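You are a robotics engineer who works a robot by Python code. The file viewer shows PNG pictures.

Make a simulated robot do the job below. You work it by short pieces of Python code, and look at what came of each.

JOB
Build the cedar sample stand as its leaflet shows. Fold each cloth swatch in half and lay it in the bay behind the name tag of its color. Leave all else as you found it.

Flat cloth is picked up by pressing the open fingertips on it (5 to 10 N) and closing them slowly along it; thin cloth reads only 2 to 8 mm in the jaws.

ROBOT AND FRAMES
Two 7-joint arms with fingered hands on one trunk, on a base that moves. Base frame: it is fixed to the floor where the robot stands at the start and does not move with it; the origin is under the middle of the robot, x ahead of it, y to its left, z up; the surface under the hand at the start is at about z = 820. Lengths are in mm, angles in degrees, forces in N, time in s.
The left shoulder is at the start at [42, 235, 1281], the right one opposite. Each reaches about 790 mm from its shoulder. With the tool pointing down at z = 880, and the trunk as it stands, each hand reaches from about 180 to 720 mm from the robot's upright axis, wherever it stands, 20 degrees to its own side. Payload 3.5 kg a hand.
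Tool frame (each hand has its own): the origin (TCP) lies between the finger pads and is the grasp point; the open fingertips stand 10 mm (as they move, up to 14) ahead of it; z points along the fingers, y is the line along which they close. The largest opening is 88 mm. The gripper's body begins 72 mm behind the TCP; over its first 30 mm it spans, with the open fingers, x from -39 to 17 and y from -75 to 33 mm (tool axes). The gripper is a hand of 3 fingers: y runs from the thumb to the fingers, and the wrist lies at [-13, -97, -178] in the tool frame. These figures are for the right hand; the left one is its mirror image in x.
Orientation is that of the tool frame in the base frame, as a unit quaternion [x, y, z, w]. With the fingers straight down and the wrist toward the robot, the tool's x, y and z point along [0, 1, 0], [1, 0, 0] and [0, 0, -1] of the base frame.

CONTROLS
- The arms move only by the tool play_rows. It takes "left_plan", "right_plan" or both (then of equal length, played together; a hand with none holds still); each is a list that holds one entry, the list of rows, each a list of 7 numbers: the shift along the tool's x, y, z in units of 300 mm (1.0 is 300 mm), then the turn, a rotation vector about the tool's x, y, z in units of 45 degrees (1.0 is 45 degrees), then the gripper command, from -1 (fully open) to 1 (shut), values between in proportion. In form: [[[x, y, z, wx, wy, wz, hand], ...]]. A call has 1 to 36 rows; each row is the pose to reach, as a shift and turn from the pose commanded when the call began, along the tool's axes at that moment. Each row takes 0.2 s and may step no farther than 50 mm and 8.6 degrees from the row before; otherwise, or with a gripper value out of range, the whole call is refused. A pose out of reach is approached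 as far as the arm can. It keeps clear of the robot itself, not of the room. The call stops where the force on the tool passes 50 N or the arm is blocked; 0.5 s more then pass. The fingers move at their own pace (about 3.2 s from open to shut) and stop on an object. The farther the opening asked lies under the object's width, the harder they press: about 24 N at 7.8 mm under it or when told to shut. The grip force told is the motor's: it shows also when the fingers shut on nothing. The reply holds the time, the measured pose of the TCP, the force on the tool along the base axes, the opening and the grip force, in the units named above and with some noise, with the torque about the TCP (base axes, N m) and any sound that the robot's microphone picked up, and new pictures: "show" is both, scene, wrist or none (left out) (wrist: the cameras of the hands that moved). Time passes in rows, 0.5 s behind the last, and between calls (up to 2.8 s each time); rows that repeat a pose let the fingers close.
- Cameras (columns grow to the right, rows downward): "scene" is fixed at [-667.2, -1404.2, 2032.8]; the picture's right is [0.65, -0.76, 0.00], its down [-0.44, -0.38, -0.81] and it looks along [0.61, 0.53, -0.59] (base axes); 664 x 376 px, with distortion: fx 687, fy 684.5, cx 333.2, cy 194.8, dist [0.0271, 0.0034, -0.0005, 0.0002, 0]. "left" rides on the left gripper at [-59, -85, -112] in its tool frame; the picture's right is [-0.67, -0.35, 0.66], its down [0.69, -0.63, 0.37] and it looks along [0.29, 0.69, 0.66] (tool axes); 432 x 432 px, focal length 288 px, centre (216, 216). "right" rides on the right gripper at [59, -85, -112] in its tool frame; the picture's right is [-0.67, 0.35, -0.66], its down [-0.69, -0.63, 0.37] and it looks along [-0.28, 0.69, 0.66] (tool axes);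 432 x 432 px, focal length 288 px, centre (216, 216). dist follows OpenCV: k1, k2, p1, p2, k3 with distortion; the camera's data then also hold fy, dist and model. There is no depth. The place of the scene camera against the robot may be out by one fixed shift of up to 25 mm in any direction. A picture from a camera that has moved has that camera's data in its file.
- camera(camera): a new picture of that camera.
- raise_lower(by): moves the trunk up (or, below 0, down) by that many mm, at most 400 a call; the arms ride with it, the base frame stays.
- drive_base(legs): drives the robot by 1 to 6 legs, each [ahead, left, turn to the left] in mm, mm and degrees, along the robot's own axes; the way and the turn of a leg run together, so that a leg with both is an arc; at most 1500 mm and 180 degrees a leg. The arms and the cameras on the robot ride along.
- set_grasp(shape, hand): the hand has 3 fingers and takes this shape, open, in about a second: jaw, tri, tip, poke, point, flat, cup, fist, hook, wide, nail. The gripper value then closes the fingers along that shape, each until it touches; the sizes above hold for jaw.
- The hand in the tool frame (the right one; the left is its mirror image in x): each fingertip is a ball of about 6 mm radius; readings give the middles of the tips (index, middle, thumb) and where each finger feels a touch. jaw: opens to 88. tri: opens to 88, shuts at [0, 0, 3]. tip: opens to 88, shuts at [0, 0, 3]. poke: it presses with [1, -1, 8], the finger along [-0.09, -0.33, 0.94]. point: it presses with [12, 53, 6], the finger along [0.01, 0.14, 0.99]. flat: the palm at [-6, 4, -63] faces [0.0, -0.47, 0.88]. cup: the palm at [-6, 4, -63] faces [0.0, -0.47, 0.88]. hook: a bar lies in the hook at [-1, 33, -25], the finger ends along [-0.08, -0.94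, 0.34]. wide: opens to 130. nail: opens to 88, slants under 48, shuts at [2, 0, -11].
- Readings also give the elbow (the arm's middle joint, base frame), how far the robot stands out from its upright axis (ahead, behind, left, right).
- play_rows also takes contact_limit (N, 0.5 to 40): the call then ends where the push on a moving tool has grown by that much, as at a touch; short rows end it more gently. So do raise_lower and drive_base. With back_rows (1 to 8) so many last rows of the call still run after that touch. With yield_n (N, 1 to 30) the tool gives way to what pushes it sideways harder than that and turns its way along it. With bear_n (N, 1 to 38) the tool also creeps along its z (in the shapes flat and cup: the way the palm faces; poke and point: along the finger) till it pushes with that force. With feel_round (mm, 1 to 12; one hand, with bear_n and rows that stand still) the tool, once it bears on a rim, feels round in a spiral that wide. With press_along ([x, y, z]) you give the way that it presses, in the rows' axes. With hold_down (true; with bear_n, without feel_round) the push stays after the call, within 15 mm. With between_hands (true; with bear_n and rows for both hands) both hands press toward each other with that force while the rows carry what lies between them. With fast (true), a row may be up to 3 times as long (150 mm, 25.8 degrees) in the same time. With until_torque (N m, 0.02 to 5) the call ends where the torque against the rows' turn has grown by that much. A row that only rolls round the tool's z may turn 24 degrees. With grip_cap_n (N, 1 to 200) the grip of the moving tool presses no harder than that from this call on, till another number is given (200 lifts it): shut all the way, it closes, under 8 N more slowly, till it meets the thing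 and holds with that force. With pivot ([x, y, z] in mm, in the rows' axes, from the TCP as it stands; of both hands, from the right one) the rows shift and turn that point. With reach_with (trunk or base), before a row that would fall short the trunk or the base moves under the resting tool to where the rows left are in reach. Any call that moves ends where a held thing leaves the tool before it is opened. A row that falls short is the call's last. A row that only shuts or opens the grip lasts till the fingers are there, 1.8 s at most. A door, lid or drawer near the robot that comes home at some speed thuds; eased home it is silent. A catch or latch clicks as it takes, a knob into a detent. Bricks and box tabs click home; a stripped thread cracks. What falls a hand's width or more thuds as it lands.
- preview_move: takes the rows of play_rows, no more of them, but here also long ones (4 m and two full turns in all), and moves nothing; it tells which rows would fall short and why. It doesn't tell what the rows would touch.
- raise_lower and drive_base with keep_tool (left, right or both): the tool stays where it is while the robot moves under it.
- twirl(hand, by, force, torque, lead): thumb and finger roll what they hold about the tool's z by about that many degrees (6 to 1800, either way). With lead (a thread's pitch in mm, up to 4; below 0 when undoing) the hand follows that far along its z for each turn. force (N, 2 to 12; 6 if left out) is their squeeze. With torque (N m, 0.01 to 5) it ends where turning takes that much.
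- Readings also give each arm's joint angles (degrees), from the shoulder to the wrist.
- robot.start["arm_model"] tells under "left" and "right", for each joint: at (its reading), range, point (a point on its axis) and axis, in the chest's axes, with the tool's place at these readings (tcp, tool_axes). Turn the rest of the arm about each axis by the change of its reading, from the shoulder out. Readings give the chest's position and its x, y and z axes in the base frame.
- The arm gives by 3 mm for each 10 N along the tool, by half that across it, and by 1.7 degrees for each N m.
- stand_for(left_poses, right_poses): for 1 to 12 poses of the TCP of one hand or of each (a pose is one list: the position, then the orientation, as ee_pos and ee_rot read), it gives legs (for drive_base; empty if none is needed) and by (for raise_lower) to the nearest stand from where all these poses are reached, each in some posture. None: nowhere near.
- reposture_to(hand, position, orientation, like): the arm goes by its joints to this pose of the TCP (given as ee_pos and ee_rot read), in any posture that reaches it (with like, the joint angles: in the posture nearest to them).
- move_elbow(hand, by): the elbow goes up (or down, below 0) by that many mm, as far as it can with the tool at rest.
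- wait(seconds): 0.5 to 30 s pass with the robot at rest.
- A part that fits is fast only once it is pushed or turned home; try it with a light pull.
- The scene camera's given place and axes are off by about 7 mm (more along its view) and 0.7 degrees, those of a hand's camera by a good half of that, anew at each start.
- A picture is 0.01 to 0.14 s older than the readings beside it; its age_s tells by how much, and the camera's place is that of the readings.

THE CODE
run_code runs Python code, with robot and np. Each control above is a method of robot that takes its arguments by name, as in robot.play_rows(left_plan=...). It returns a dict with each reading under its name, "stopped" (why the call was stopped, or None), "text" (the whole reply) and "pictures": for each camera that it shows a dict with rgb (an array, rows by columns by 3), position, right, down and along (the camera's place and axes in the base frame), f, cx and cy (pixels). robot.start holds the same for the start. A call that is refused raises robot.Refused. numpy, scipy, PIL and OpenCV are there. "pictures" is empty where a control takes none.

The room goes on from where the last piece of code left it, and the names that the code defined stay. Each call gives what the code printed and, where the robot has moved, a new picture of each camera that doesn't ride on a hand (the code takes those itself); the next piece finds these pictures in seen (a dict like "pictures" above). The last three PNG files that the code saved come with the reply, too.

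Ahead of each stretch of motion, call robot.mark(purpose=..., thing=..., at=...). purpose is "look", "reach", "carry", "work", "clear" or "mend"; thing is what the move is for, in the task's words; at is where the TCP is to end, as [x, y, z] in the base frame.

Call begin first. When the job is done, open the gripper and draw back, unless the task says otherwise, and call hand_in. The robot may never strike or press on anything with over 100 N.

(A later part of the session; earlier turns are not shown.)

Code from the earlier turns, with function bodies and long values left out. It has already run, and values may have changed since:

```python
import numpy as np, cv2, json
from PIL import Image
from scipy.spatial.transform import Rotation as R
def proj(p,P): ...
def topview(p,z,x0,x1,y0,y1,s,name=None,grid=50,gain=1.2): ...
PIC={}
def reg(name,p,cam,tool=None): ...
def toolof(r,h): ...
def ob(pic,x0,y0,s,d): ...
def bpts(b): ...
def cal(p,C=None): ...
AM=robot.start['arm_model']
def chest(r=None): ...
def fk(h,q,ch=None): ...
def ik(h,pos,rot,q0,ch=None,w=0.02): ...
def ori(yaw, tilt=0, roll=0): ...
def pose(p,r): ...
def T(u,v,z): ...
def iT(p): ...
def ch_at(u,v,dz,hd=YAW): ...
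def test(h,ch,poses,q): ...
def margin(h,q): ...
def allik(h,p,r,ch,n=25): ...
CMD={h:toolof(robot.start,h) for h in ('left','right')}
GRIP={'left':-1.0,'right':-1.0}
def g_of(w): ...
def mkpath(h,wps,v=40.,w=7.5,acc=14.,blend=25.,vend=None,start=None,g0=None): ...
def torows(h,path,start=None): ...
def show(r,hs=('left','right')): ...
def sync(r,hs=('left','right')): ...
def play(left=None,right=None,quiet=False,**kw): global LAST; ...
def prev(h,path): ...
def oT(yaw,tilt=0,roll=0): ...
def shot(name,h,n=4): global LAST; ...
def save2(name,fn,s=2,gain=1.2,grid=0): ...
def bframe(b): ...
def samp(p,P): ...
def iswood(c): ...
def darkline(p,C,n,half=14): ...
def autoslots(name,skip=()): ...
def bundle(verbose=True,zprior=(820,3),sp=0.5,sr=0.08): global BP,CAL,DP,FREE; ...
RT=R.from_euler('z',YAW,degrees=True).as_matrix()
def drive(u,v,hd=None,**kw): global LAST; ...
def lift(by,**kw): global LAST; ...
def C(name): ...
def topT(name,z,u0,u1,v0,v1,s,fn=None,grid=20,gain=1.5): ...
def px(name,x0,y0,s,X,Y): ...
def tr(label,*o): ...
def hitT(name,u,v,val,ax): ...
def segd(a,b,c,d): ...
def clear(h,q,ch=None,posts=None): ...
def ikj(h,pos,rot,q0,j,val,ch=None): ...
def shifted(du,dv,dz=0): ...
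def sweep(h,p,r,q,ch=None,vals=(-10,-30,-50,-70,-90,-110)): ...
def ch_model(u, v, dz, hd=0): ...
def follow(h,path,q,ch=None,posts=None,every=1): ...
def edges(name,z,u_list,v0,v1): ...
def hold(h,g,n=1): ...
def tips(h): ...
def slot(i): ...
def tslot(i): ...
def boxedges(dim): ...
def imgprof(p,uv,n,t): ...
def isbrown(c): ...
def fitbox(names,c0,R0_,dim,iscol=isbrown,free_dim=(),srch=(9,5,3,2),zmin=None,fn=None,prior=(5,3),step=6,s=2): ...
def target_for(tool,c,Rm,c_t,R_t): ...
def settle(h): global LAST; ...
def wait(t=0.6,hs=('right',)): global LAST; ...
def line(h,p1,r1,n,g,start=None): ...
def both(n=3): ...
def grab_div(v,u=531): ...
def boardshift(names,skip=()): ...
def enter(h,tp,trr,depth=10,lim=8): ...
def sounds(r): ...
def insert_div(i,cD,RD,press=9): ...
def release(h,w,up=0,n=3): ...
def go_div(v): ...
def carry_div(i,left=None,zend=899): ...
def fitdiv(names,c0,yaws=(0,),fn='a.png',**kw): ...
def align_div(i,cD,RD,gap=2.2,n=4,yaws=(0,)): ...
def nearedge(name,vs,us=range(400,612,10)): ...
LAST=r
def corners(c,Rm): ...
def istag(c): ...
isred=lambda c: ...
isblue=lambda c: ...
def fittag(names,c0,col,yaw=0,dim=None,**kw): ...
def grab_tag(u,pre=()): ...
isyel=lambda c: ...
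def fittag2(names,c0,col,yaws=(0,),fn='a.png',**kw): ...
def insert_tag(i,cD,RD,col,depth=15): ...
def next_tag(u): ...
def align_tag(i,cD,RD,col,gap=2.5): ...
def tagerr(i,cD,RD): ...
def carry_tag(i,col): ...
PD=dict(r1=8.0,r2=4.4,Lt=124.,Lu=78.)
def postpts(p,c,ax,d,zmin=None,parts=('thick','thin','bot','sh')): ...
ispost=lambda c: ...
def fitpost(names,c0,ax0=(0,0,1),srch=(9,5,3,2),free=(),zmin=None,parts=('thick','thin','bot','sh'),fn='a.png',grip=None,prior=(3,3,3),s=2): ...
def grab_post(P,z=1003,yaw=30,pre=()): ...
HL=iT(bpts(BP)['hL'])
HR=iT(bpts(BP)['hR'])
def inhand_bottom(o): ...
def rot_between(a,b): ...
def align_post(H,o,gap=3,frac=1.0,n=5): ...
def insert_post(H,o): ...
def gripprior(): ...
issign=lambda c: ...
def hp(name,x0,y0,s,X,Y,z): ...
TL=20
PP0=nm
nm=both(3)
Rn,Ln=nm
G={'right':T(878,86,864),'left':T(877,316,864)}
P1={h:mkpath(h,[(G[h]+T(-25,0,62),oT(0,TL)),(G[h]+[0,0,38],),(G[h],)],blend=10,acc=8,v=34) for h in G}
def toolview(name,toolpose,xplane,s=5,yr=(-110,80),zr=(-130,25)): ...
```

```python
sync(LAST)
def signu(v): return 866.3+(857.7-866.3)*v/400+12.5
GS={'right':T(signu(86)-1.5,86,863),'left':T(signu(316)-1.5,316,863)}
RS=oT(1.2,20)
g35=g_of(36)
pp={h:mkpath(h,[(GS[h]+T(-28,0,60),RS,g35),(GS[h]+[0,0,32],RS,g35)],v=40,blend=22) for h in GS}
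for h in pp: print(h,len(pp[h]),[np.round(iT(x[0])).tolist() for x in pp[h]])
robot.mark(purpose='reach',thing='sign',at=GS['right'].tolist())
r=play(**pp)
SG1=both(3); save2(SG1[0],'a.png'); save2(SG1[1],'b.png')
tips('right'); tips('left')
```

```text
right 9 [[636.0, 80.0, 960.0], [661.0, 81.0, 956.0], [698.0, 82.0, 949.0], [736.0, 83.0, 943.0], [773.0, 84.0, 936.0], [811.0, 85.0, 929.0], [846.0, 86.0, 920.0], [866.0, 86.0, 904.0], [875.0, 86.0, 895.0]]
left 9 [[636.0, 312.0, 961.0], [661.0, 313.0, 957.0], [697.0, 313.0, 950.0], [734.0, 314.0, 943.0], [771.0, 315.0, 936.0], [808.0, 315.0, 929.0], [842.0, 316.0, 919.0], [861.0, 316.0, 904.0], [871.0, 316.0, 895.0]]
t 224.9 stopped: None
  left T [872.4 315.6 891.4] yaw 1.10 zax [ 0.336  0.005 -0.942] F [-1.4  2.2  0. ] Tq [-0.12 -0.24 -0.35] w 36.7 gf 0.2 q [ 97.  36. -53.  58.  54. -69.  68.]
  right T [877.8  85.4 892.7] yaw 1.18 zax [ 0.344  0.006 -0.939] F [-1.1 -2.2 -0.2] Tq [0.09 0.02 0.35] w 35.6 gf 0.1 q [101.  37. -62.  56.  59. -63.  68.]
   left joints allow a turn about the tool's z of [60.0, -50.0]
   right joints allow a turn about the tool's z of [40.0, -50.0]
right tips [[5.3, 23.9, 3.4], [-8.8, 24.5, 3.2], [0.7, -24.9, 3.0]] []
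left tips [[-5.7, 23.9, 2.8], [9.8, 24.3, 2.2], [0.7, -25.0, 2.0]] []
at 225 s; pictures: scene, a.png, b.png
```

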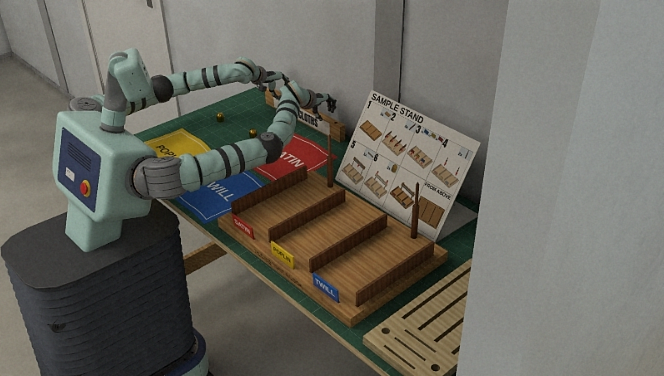

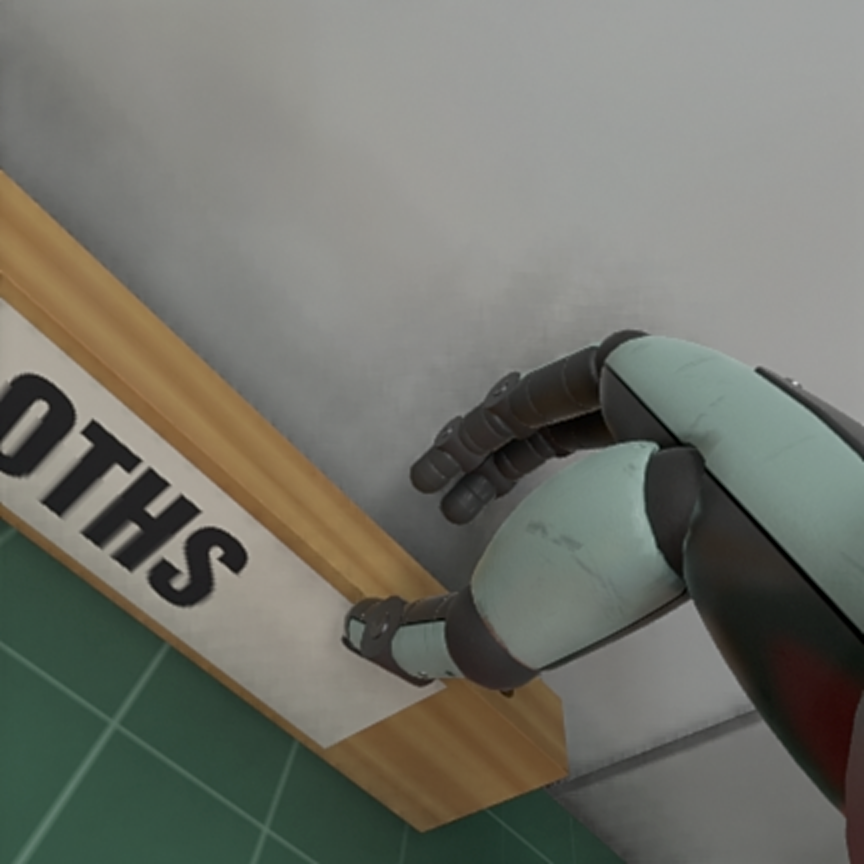

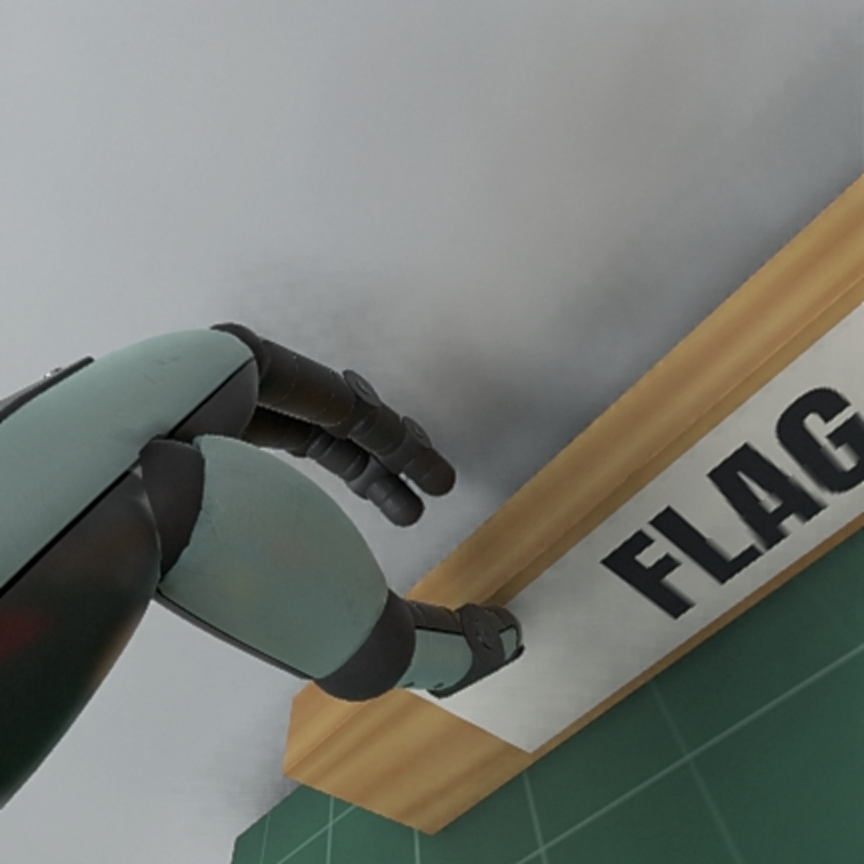

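```python
def RTz(a): return R.from_matrix(RT)*R.from_euler('z',a,degrees=True)
cS,RSg,dS=fitbox(SG1+['R71','L71'],T(signu(200),200.5,849.6),RTz(1.2),(25,400,60),issign,free_dim=(0,1,2),fn='a.png',s=1)
cS,RSg,dS=fitbox(SG1,cS,RSg,dS,issign,free_dim=(),fn='b.png',s=2)
for n in SG1: print(iT(PIC[n]['position']),PIC[n]['sd'])
for h,n in zip(('right','left'),SG1): print(h,iT(PIC[n]['tool'][0]) if 'tool' in PIC[n] else PIC[n].keys())
```

```text
box c [876.04 201.82 848.91] rot(T) [-0.04  0.12  0.54] dim [ 25.7  401.66  59.8 ] n {'R72': 91, 'L72': 90, 'R71': 176, 'L71': 176} med 0.22 sd [0.15 0.18 0.1  0.04 0.13 0.04 0.17 0.32 0.13]
box c [875.99 201.04 848.98] rot(T) [ 0.19 -0.06  0.7 ] dim [ 25.7  401.66  59.8 ] n {'R72': 91, 'L72': 90} med 0.25 sd [0.07 0.3  0.07 0.07 0.09 0.06]
[758.2 141.8 968. ] [0. 0. 0.]
[755.6 254.7 968.3] [0. 0. 0.]
right [877.8  85.4 892.7]
left [872.4 315.6 891.4]
at 225 s; pictures: a.png, b.png
```

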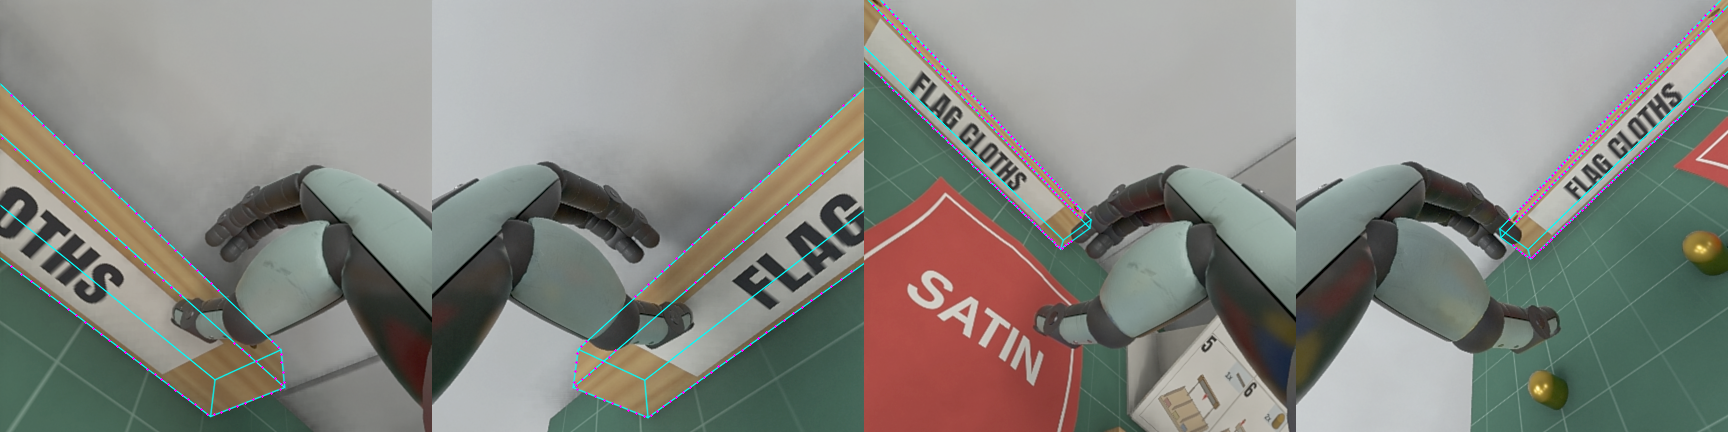

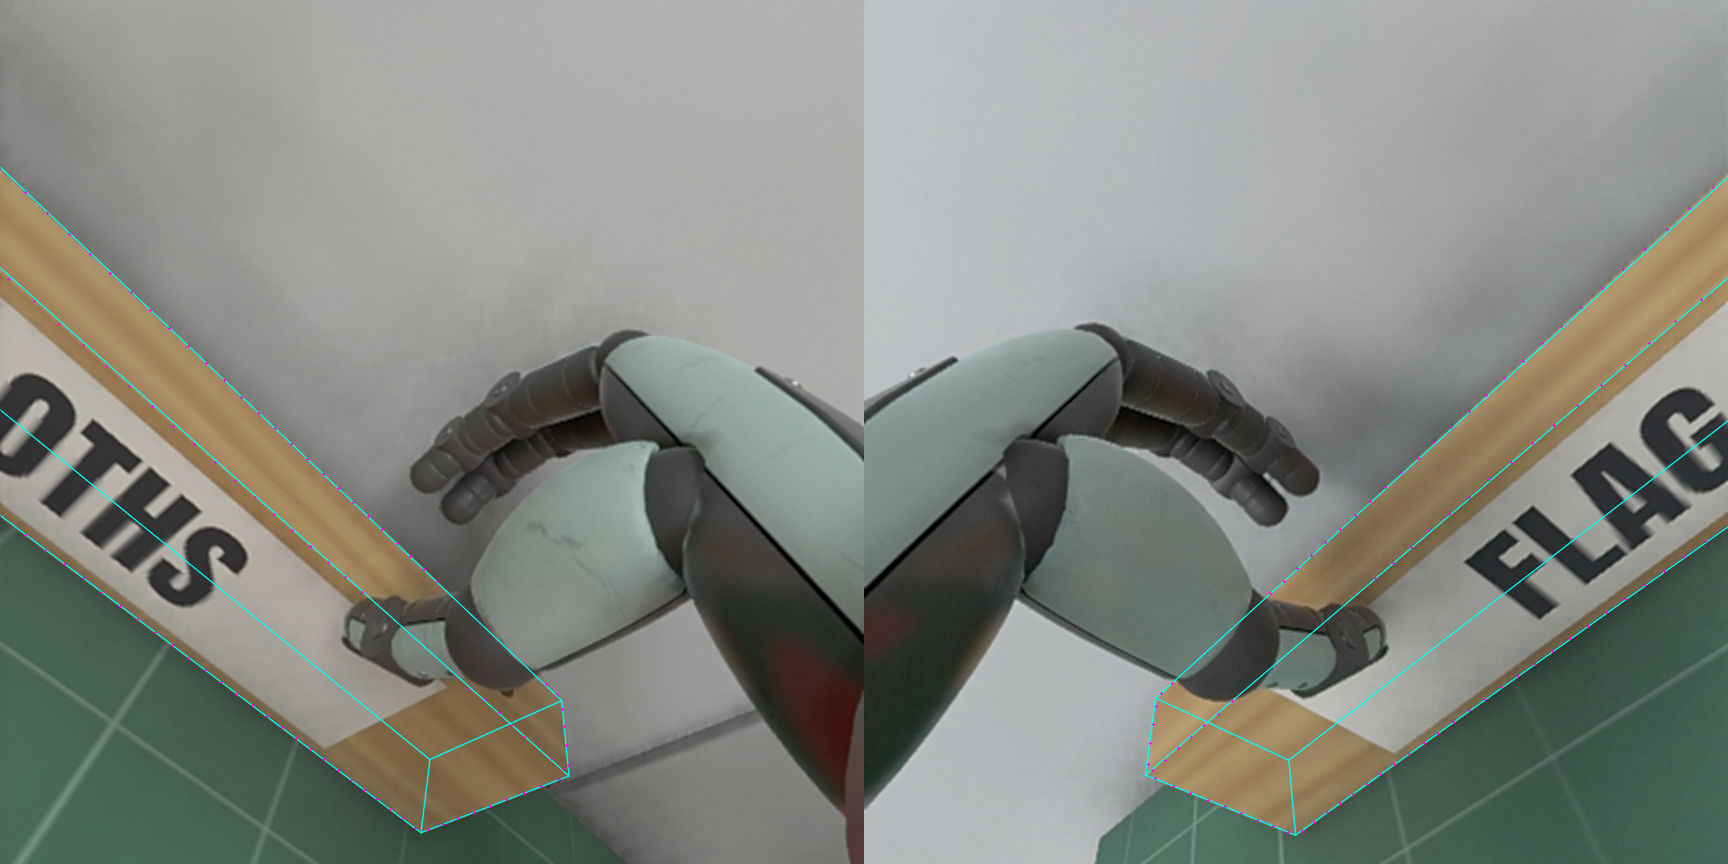

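```python
GS={'right':T(876.2,86,863),'left':T(873.6,316,863)}
RS=oT(0.7,20)
robot.mark(purpose='reach',thing='sign',at=GS['right'].tolist())
pp={h:line(h,GS[h]+[0,0,26],RS,1,g35)+line(h,GS[h],RS,5,g35,(GS[h]+[0,0,26],RS)) for h in GS}
r=play(**pp,contact_limit=8)
if not r['stopped']:
    robot.mark(purpose='work',thing='sign',at=GS['right'].tolist())
    r=play(left=hold('left',1,4),right=hold('right',1,4),grip_cap_n=8)
    tips('right'); tips('left')
SG2=both(3)
c2,R2,_=fitbox(SG2,cS,RSg,dS,issign,fn='a.png',s=2)
```

```text
t 227.4 stopped: None
  left T [874.8 315.3 859.5] yaw 0.61 zax [ 0.338  0.002 -0.941] F [-1.4  3.4  1.1] Tq [-0.33 -0.06 -0.54] w 36.7 gf 0.1 q [ 95.  35. -54.  57.  51. -65.  67.]
  right T [878.4  86.3 860.9] yaw 0.69 zax [ 0.343  0.003 -0.939] F [-0.9 -2.8  0.4] Tq [0.18 0.02 0.47] w 35.6 gf 0.0 q [ 99.  36. -65.  56.  56. -60.  71.]
   left joints allow a turn about the tool's z of [50.0, -50.0]
   right joints allow a turn about the tool's z of [40.0, -50.0]
t 229.2 stopped: None
  left T [874.9 315.4 859.2] yaw 0.61 zax [ 0.335  0.002 -0.942] F [-1.5  2.8  1.2] Tq [-0.3  -0.03 -0.55] w 23.2 gf 8.3 q [ 95.  35. -54.  57.  51. -65.  67.]
  right T [878.3  86.5 861.1] yaw 0.70 zax [ 0.342  0.001 -0.94 ] F [-1.2 -2.3  0.9] Tq [0.18 0.06 0.49] w 21.1 gf 8.4 q [ 99.  36. -65.  56.  56. -60.  70.]
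   left_mean force [-1.18, 3.28, 1.21]
   left_touch [[-4.8, 12.2, 2.0], [9.6, 11.5, 2.4], [0.2, -16.5, 3.9]]
   right_mean force [-1.36, -2.62, 0.62]
   right_touch [[5.7, 10.7, 2.9], [-9.1, 10.8, 2.3], [0.1, -16.7, 4.3]]
   left joints allow a turn about the tool's z of [50.0, -50.0]
   right joints allow a turn about the tool's z of [40.0, -50.0]
right tips [[5.4, 15.3, 4.1], [-9.6, 16.5, 3.2], [-0.5, -21.4, 2.3]] [('left_touch', [[-4.8, 12.2, 2.0], [9.6, 11.5, 2.4], [0.2, -16.5, 3.9]]), ('right_touch', [[5.7, 10.7, 2.9], [-9.1, 10.8, 2.3], [0.1, -16.7, 4.3]])]
left tips [[-5.3, 15.1, 2.2], [9.1, 15.7, 2.5], [0.2, -20.2, 1.9]] [('left_touch', [[-4.8, 12.2, 2.0], [9.6, 11.5, 2.4], [0.2, -16.5, 3.9]]), ('right_touch', [[5.7, 10.7, 2.9], [-9.1, 10.8, 2.3], [0.1, -16.7, 4.3]])]
box c [875.93 201.48 849.28] rot(T) [ 0.04 -2.52  0.41] dim [ 25.7  401.66  59.8 ] n {'R73': 95, 'L73': 92} med 0.32 sd [0.07 0.29 0.06 0.04 0.1  0.06]
at 229 s; pictures: scene, a.png
```

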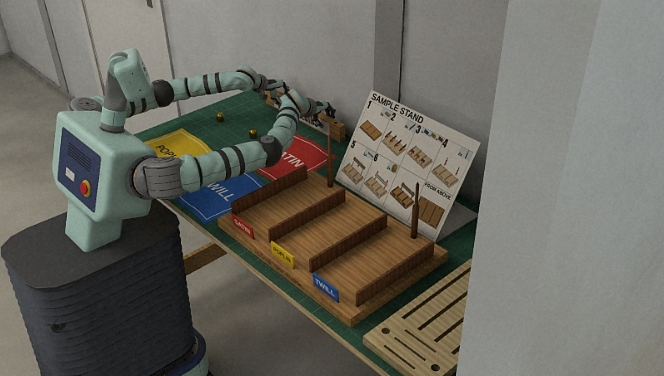

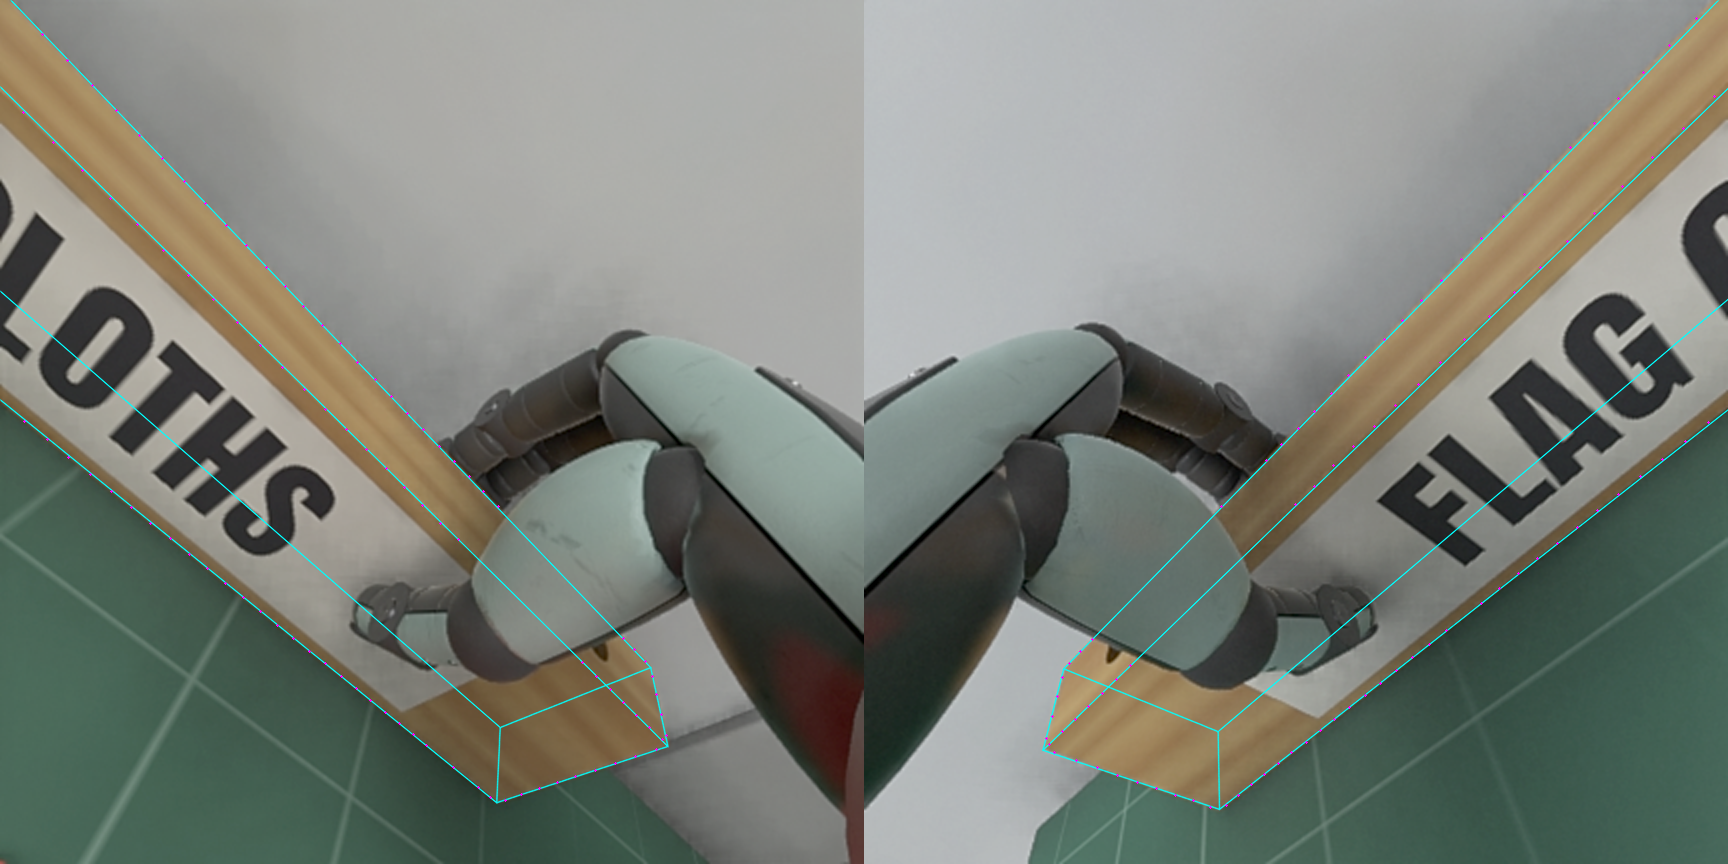

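```python
sync(LAST)
q0={h:np.array(LAST[h+'_joint angles']) for h in ('left','right')}
print({h:AM[h]['range'] for h in ('left',)})
for dz in (-240,-180,-130,-60):
    ch=ch_model(53,-371,dz)
    print('dz',dz,iT(ch[0]))
    for h,v in (('right',-371-115),('left',-371+115)):
        q=q0[h]
        for (u,z,tl) in ((700,950,20),(634,1085,17),(634,995,17)):
            q,e=ik(h,T(u,v,z),oT(0,tl),q,ch)
            print('   ',h,u,z,np.round(q),round(e,1),'elbow',np.round(iT(fk(h,q,ch)[2][3])))
```

```text
{'left': [[-66.0, 170.0], [-23.0, 147.0], [-147.0, 147.0], [2.0, 144.0], [-164.0, 164.0], [-164.0, 164.0], [-172.0, 172.0]]}
dz -240 [ 104.4 -371.  1020.1]
    right 700 950 [ 99.  58. -67. 106.  69. -90. 102.] 0.0 elbow [ 424. -757. 1060.]
    right 634 1085 [ 117.   64.  -64.  108.   98. -105.  104.] 0.0 elbow [ 397. -759. 1147.]
    right 634 995 [ 107.   64.  -67.  117.   85. -100.  110.] 0.0 elbow [ 405. -771. 1104.]
    left 700 950 [ 91.  53. -55. 105.  68. -98.  99.] 0.0 elbow [ 430.   11. 1021.]
    left 634 1085 [ 111.   60.  -54.  108.   98. -114.  105.] 0.0 elbow [ 413.   12. 1120.]
    left 634 995 [ 100.   60.  -57.  116.   86. -109.  110.] 0.0 elbow [ 417.   27. 1072.]
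dz -180 [  87.8 -371.  1080.8]
    right 700 950 [ 88.  53. -67. 102.  59. -85. 101.] 0.0 elbow [ 412. -752. 1080.]
    right 634 1085 [ 105.   61.  -64.  111.   88. -101.  105.] 0.0 elbow [ 392. -763. 1171.]
    right 634 995 [ 95.  60. -67. 116.  74. -97. 110.] 0.0 elbow [ 398. -771. 1124.]
    left 700 950 [ 80.  48. -55. 102.  57. -92.  96.] 0.0 elbow [ 412.    5. 1038.]
    left 634 1085 [  97.   57.  -53.  110.   88. -110.  105.] 0.0 elbow [ 406.   17. 1137.]
    left 634 995 [  87.   56.  -57.  116.   74. -105.  108.] 0.0 elbow [ 404.   26. 1086.]
dz -130 [  73.9 -371.  1131.5]
    right 700 950 [ 79.  48. -68.  97.  50. -80. 100.] 0.0 elbow [ 398. -743. 1098.]
    right 634 1085 [ 95.  58. -64. 111.  79. -98. 105.] 0.0 elbow [ 386. -764. 1189.]
    right 634 995 [ 85.  56. -68. 113.  64. -93. 109.] 0.0 elbow [ 388. -767. 1140.]
    left 700 950 [ 72.  44. -57.  97.  48. -85.  93.] 0.0 elbow [ 394.   -2. 1059.]
    left 634 1085 [  87.   54.  -53.  111.   78. -106.  104.] 0.0 elbow [ 395.   17. 1151.]
    left 634 995 [  77.   52.  -58.  113.   64. -100.  105.] 0.0 elbow [ 389.   23. 1100.]
dz -60 [  54.5 -371.  1202.4]
    right 700 950 [ 70.  41. -70.  87.  39. -70.  98.] 0.0 elbow [ 377. -725. 1129.]
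    right 634 1085 [ 82.  53. -65. 108.  66. -92. 104.] 0.0 elbow [ 372. -761. 1213.]
    right 634 995 [ 73.  50. -70. 106.  51. -85. 107.] 0.0 elbow [ 369. -758. 1164.]
    left 700 950 [ 64.  38. -60.  86.  36. -73.  91.] 0.0 elbow [ 369.  -19. 1098.]
    left 634 1085 [ 74.  48. -55. 108.  64. -99. 100.] 0.0 elbow [ 374.   14. 1172.]
    left 634 995 [ 66.  46. -60. 106.  50. -90. 101.] 0.0 elbow [ 362.   14. 1126.]
at 229 s; pictures: none, as the robot has not moved
```

```python
def rigid(path,c0,R0,hs=('left','right'),g=None):
    """path of object poses -> hand paths, hands keep their CMD pose relative to (c0,R0)"""
    return {h:[target_for(CMD[h],c0,R0,p,r)+((GRIP[h] if g is None else g),) for p,r,_ in path] for h in hs}
def objpath(c0,R0,wps,**kw): return mkpath('right',wps,start=(c0,R0),g0=1,**kw)
cS,RSg=c2,R2
tgt=T(615,201.5,849.3+130)
op=objpath(cS,RSg,[(cS+T(-4,0,22),RSg),(cS+T(-90,0,85),RSg),(tgt,RTz(0))],v=32,acc=8,blend=25)
pp=rigid(op,cS,RSg)
print(len(op),[np.round(iT(x[0])).tolist() for x in op])
robot.mark(purpose='carry',thing='sign',at=(T(634,-486,1078)).tolist())
r=play(**pp)
SG3=both(3)
c3,R3,_=fitbox(SG3,tgt,RTz(0),dS,issign,fn='a.png',s=2,srch=(14,9,5,3,2),prior=(8,10))
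```

```text
13 [[875.0, 201.0, 857.0], [868.0, 201.0, 869.0], [853.0, 201.0, 885.0], [829.0, 201.0, 903.0], [804.0, 201.0, 921.0], [777.0, 201.0, 935.0], [748.0, 201.0, 944.0], [718.0, 201.0, 952.0], [688.0, 201.0, 960.0], [659.0, 201.0, 968.0], [637.0, 201.0, 973.0], [622.0, 201.0, 977.0], [615.0, 201.0, 979.0]]
t 232.3 stopped: None
  left T [614.4 315.2 988.3] yaw 0.15 zax [ 0.298 -0.003 -0.954] F [-0.3  0.3 -1.5] Tq [-0.03 -0.09 -0.31] w 22.7 gf 7.6 q [ 101.   62.  -49.  125.   94. -121.  118.]
  right T [616.7  86.1 990.6] yaw 0.11 zax [ 0.302  0.002 -0.953] F [-1.3 -1.6 -2.2] Tq [ 0.17 -0.06  0.24] w 21.1 gf 8.3 q [ 110.   65.  -60.  125.   93. -113.  119.]
   left_touch [[-4.8, 12.3, 2.7], [8.4, 12.3, 1.7], [-1.9, -15.8, 3.7]]
   right_touch [[5.2, 11.8, 2.7], [-9.1, 11.0, 2.6], [0.3, -16.4, 3.6]]
   left joints allow a turn about the tool's z of [140.0, -40.0]
   right joints allow a turn about the tool's z of [40.0, -140.0]
box c [614.63 201.02 977.96] rot(T) [-0.1  -2.31  0.26] dim [ 25.7  401.66  59.8 ] n {'R74': 98, 'L74': 93} med 0.29 sd [0.08 0.29 0.06 0.05 0.09 0.05]
at 232 s; pictures: scene, a.png
```

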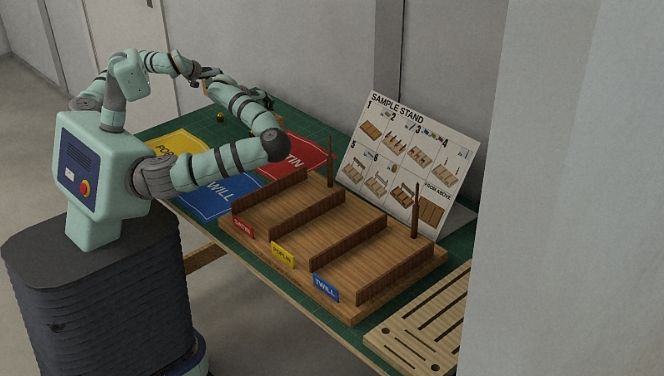

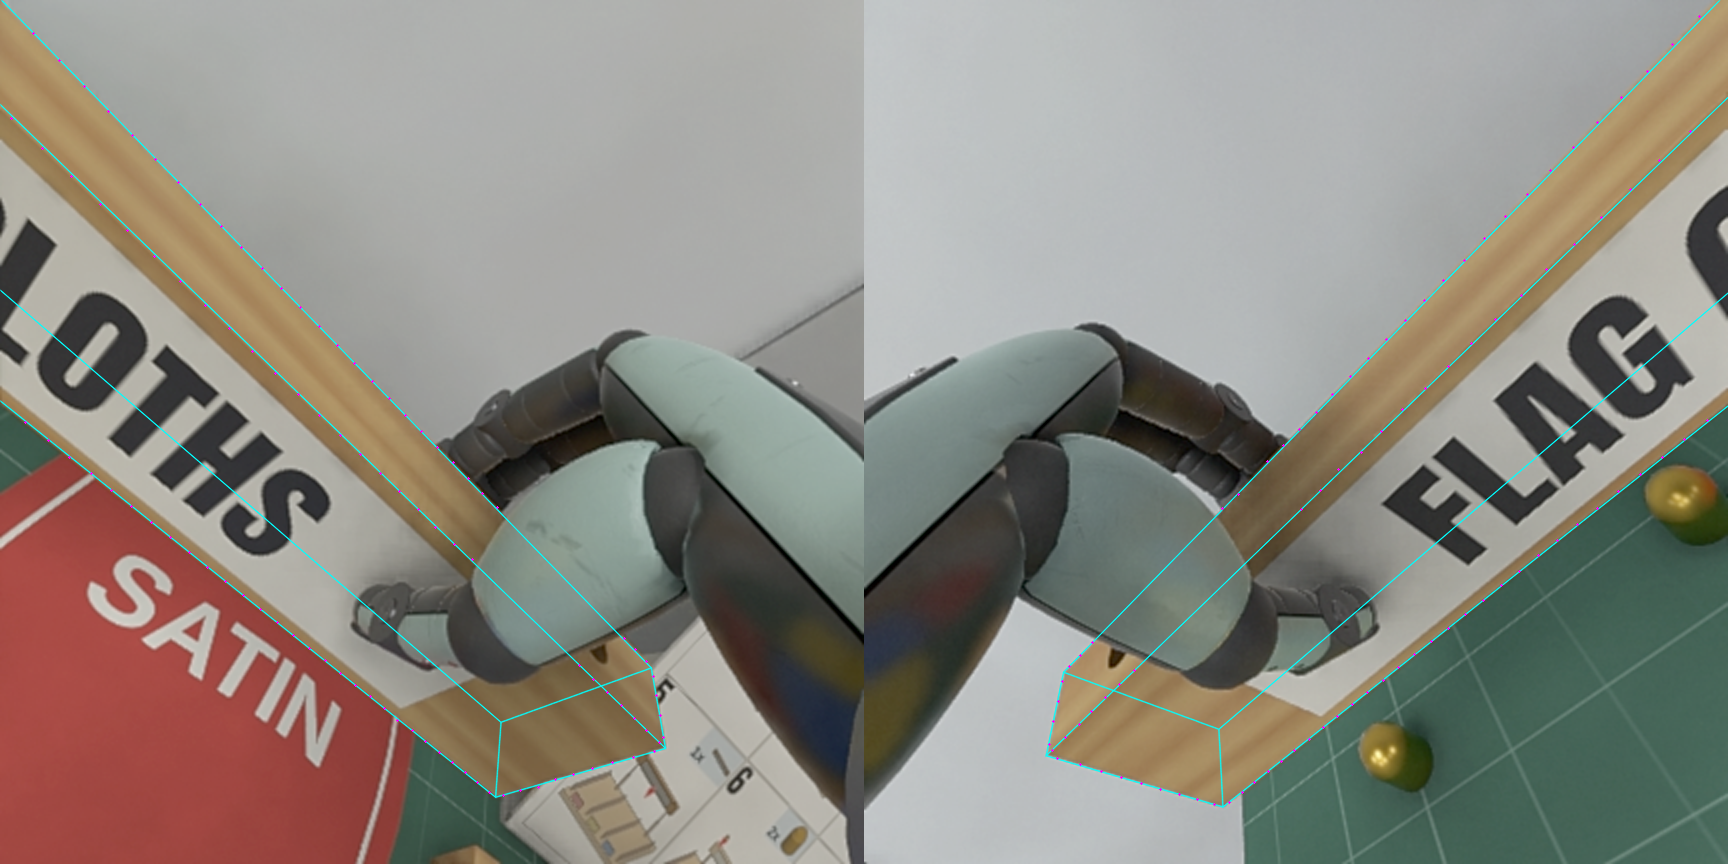

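```python
robot.mark(purpose='carry',thing='sign',at=(T(625,-486,1100)).tolist())
r=lift(110)
print(iT(toolof(r,'left')[0]-toolof(r,'right')[0]))
ok=(not r['stopped']) and min(toolof(r,h)[0][2] for h in ('left','right'))>1090 and min(r['left_gripper_width'],r['right_gripper_width'])>15
if ok:
    r=drive(53,-379)
    SG4=both(3); save2(SG4[0],'a.png'); save2(SG4[1],'b.png')
```

```text
t 234.3 stopped: None
  left T [ 615.1  315.7 1097.1] yaw 0.33 zax [ 0.297 -0.004 -0.955] F [-0.9 -0.3  0.2] Tq [ 0.02  0.08 -0.23] w 23.5 gf 7.6 q [  94.   60.  -59.  116.   83. -104.  108.]
  right T [ 617.6   86.6 1099.3] yaw 0.20 zax [ 0.301 -0.008 -0.953] F [ 0.7 -0.  -2.2] Tq [ 0.03 -0.01  0.15] w 21.9 gf 8.2 q [  99.   59.  -64.  115.   83. -103.  110.]
   left_touch [[-5.5, 12.6, 1.8], [8.9, 11.9, 2.5], [-0.3, -14.9, 3.3]]
   right_touch [[4.9, 10.4, 2.9], [-9.8, 10.6, 1.9], [-0.3, -16.2, 3.6]]
chest [  76.6  193.9 1128.7] [0.9814, -0.0955, -0.1667] [-208.0, 247.0] [600.0, 230.0, 470.0, 460.0]
[ -2.5 229.1  -2.2]
t 237.7 stopped: None
  left T [ 613.8 -262.7 1098.3] yaw -0.44 zax [ 0.301 -0.004 -0.954] F [ 0.2 -0.8 -0.1] Tq [ 0.04  0.11 -0.24] w 22.4 gf 7.7 q [  94.   60.  -59.  116.   83. -105.  108.]
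  right T [ 613.1 -492.  1101.1] yaw -0.57 zax [ 0.303 -0.009 -0.953] F [-1.2 -1.3 -1.6] Tq [0.22 0.01 0.13] w 21.9 gf 7.7 q [  99.   60.  -64.  115.   83. -103.  110.]
   left_touch [[-4.5, 12.0, 1.9], [9.2, 12.0, 2.4], [0.5, -15.2, 3.8]]
   right_touch [[5.8, 11.1, 1.9], [-10.5, 10.5, 1.8], [0.4, -16.3, 3.6]]
robot T [  50.  -379.3    0. ] -6.2 chest [  74.2 -377.1 1128.7] [0.9801, -0.1088, -0.1663]
at 238 s; pictures: scene, a.png, b.png
```

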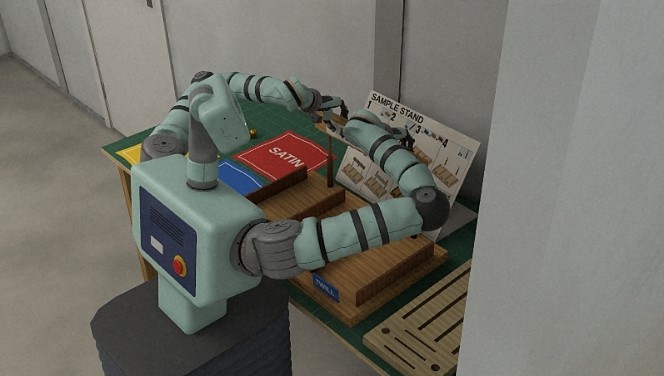

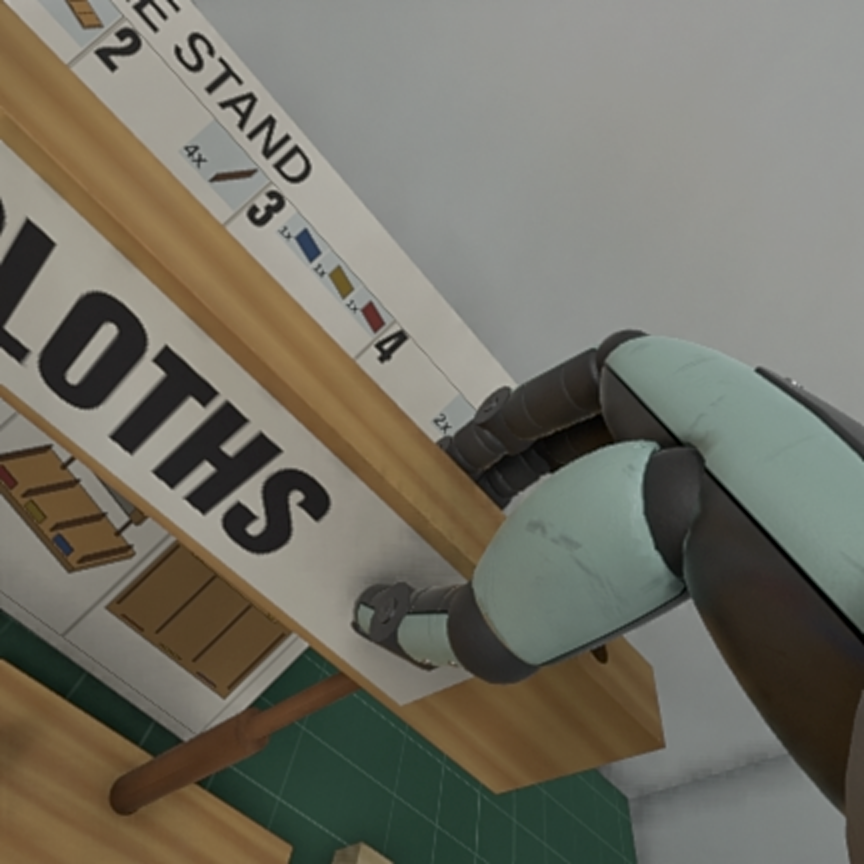

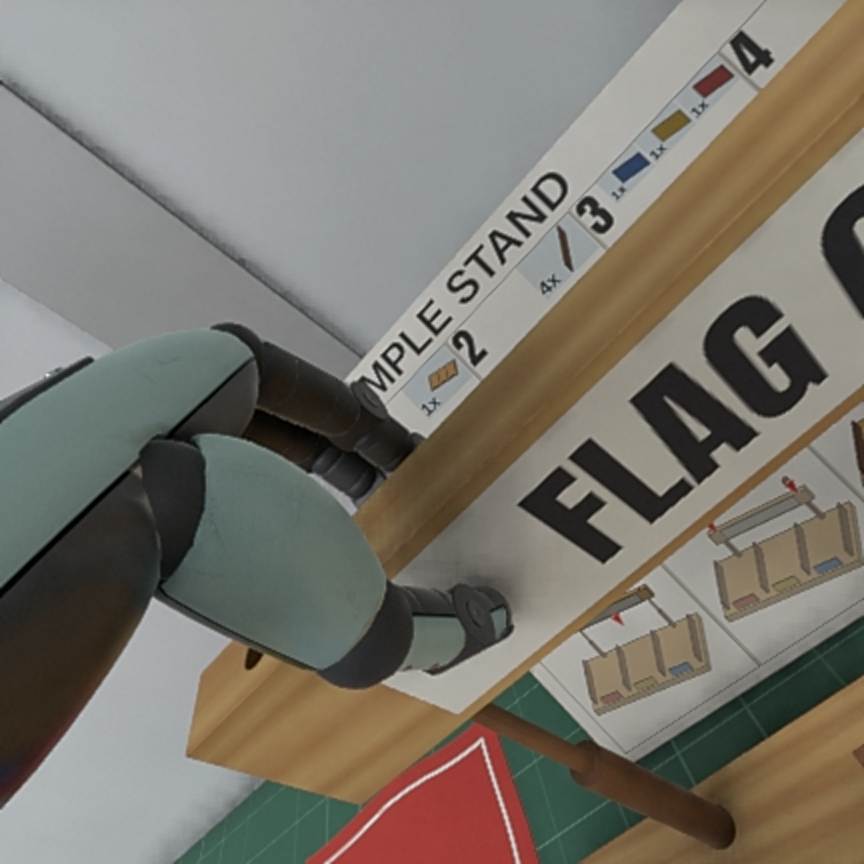

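```python
print(PD, iT(HL), iT(HR)) if np.ndim(HL) else None
cg=(toolof(LAST,'left')[0]+toolof(LAST,'right')[0])/2+T(0,0,-11.5)
c4,R4,_=fitbox(SG4,cg,RTz(-0.4)*R.from_euler('y',-2.3,degrees=True),dS,issign,fn=None,srch=(9,5,3,2),prior=(8,10))
shot('S6','scene',6)
print(PP0)
pR=fitpost([SG4[0]],T(634.1,-539.5,953),zmin=856,parts=('thick','thin','sh'),fn=None,srch=(5,3,2))
pL=fitpost([SG4[1]],T(633.9,-203.1,953),zmin=856,parts=('thick','thin','sh'),fn=None,srch=(5,3,2))
pR=fitpost([SG4[0]]+PP0,T(634.1,-539.5,953),zmin=856,parts=('thick','thin','sh'),fn='a.png',srch=(5,3,2),s=1)
pL=fitpost([SG4[1]]+PP0,T(633.9,-203.1,953),zmin=856,parts=('thick','thin','sh'),fn='b.png',srch=(5,3,2),s=1)
```

```text
{'r1': 9.0, 'r2': 4.5, 'Lt': 127.3, 'Lu': 76.0} [ 651.4 -137.3  850.7] [ 685.8 -471.9  850.7]
box c [ 612.95 -376.71 1088.37] rot(T) [-0.35 -3.13 -0.55] dim [ 25.7  401.66  59.8 ] n {'R75': 98, 'L75': 95} med 0.38 sd [0.07 0.29 0.06 0.05 0.09 0.06]
['R70', 'L70']
post shoulder [ 634.43 -539.09  955.37] tilt(u,v) deg [-0.96  0.6 ] bottom [ 636.57 -540.43  828.1 ] tip [ 633.1 -538.3 1031.4] {} {'R75': 76} med 0.12 sd [1.01 1.01 1.68 1.76 1.75]
post shoulder [ 637.19 -199.53  950.73] tilt(u,v) deg [0.67 0.56] bottom [ 635.7  -200.78  823.45] tip [ 638.1 -198.8 1026.7] {} {'L75': 74} med 0.16 sd [1.26 0.9  1.75 2.32 1.68]
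post shoulder [ 633.57 -538.44  955.67] tilt(u,v) deg [-0.26  0.09] bottom [ 634.14 -538.64  828.37] tip [ 633.2 -538.3 1031.7] {} {'R75': 76, 'R70': 71, 'L70': 0} med 0.19 sd [0.4  0.44 0.6  0.78 0.85]
post shoulder [ 634.91 -201.58  954.1 ] tilt(u,v) deg [0.21 0.19] bottom [ 634.44 -202.    826.81] tip [ 635.2 -201.3 1030.1] {} {'L75': 74, 'R70': 0, 'L70': 74} med 0.25 sd [0.17 0.08 0.52 0.36 0.17]
at 238 s; pictures: a.png, b.png
```

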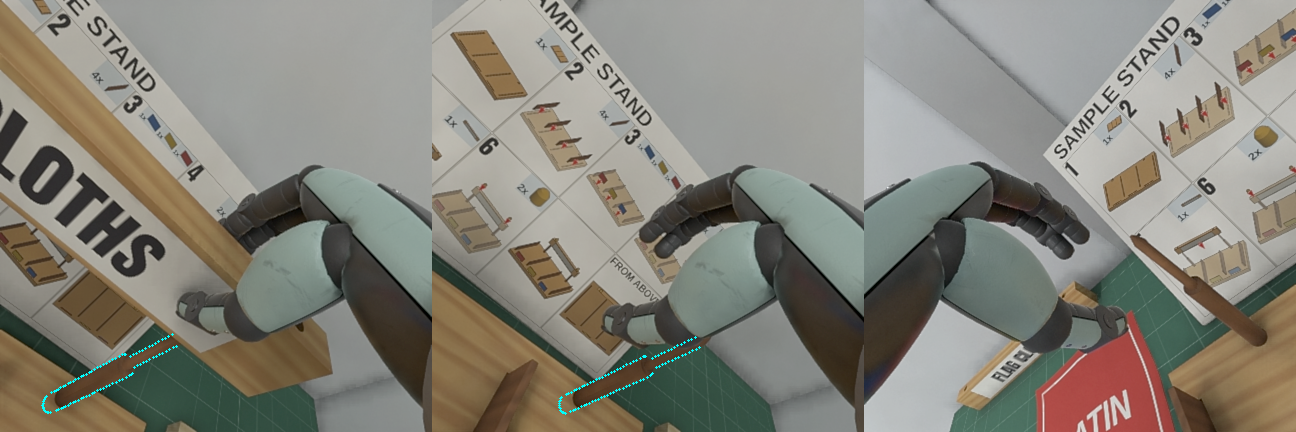

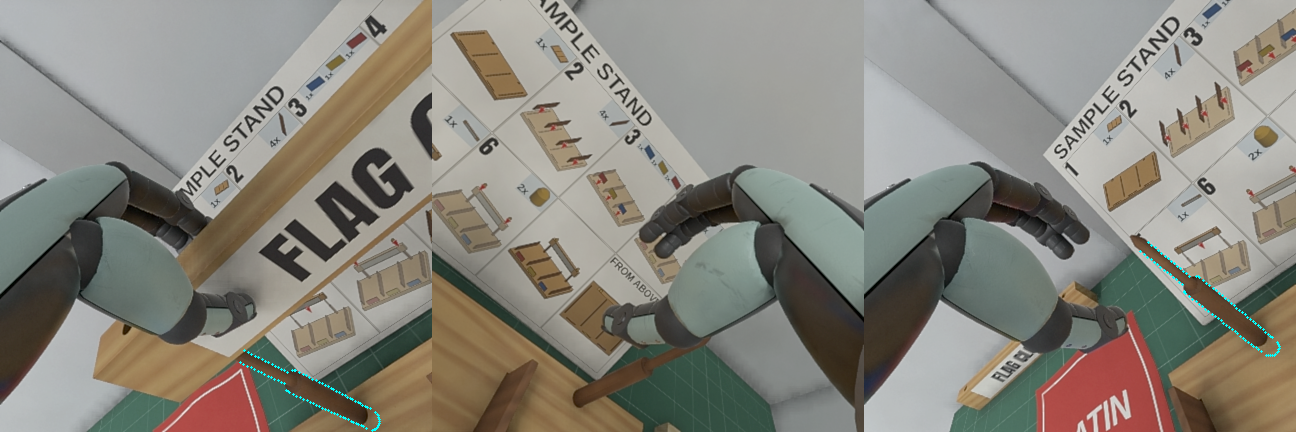

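```python
sync(LAST)
Rt=RTz(-0.34)
tgt=T(634.2,-369.8,1031+7+30)
op=objpath(c4,R4,[(tgt+T(-4,0,8),Rt),(tgt,Rt)],v=12,acc=5,blend=8)
pp=rigid(op+[op[-1]],c4,R4)
print(len(op),[np.round(iT(x[0])).tolist() for x in op])
robot.mark(purpose='carry',thing='sign',at=pp['right'][-1][0].tolist())
r=play(**pp)
SG5=both(4)
c5,R5,_=fitbox(SG5,tgt,Rt,dS,issign,fn=None,srch=(9,5,3,2),prior=(8,10))
pR=fitpost([SG5[0],SG4[0]]+PP0,T(633.6,-538.5,955),zmin=856,parts=('thick','thin','sh'),fn=None,srch=(5,3,2),s=1)
pL=fitpost([SG5[1],SG4[1]]+PP0,T(634.9,-201.6,954),zmin=856,parts=('thick','thin','sh'),fn=None,srch=(5,3,2),s=1)
def drawholes(names,c,Rm,fn,s=2,posts=()):
    ims=[]
    for n in names:
        p=C(n); a=np.ascontiguousarray(cv2.resize((255*(p['rgb']/255.)**(1/1.4)).astype(np.uint8),None,fx=s,fy=s,interpolation=cv2.INTER_CUBIC))
        th=np.linspace(0,2*np.pi,25)
        def pl(X,col):
            if ((X-p['position'])@p['along']).min()>20: cv2.polylines(a,[np.round(((proj(p,X)+.5)*s-.5)*8).astype(np.int32)],False,col,1,cv2.LINE_AA,3)
        for sy in(-168,168):
            for z in(-30,30):
                pl(c+Rm.apply(np.stack([5*np.cos(th),sy+5*np.sin(th),np.full(25,z)],1)),(0,255,255))
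            pl(c+Rm.apply([[0,sy,30],[0,sy,-110]]),(255,0,255))
        for (cp,ax,d) in posts:
            pl(np.array([cp-ax*100,cp+ax*76]),(255,255,0))
        ims.append(a)
    Image.fromarray(np.hstack(ims)).save(fn)
drawholes(SG5,c5,R5,'a.png',2,(pR,pL))
for sy in(-168,168): print('hole bottom',iT(c5+R5.apply([0,sy,-30])))
```

```text
5 [[616.0, -376.0, 1086.0], [621.0, -373.0, 1082.0], [628.0, -371.0, 1077.0], [633.0, -370.0, 1071.0], [634.0, -370.0, 1068.0]]
t 239.3 stopped: None
  left T [ 635.3 -256.9 1078.6] yaw -0.62 zax [ 0.246  0.001 -0.969] F [-2.1  0.3 -0.1] Tq [-0.02 -0.17 -0.26] w 22.4 gf 8.0 q [  92.   58.  -59.  110.   82. -101.  102.]
  right T [ 635.2 -486.  1079.5] yaw -0.45 zax [ 0.25   0.001 -0.968] F [ 0.7 -0.7 -1.8] Tq [0.02 0.04 0.36] w 21.9 gf 7.6 q [ 97.  56. -65. 109.  82. -99. 106.]
   left_touch [[-5.8, 11.8, 1.7], [9.3, 11.9, 2.1], [0.2, -16.0, 4.4]]
   right_touch [[4.9, 11.1, 2.1], [-9.0, 10.6, 2.2], [0.6, -16.1, 3.7]]
   left joints allow a turn about the tool's z of [140.0, -50.0]
   right joints allow a turn about the tool's z of [90.0, -140.0]
box c [ 634.08 -371.43 1067.87] rot(T) [ 0.2  -0.09 -0.29] dim [ 25.7  401.66  59.8 ] n {'R76': 98, 'L76': 97} med 0.34 sd [0.07 0.32 0.06 0.06 0.09 0.06]
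post shoulder [ 633.7  -538.54  955.93] tilt(u,v) deg [-0.4   0.19] bottom [ 634.58 -538.97  828.64] tip [ 633.2 -538.3 1031.9] {} {'R76': 75, 'R75': 75, 'R70': 70, 'L70': 0} med 0.17 sd [0.27 0.32 0.54 0.54 0.63]
post shoulder [ 634.72 -201.61  954.1 ] tilt(u,v) deg [0.08 0.09] bottom [ 634.54 -201.81  826.8 ] tip [ 634.8 -201.5 1030.1] {} {'L76': 74, 'L75': 74, 'R70': 0, 'L70': 74} med 0.22 sd [0.12 0.08 0.42 0.25 0.16]
hole bottom [ 633.3 -539.3 1037.3]
hole bottom [ 635.  -203.3 1038.5]
at 239 s; pictures: scene, a.png
```

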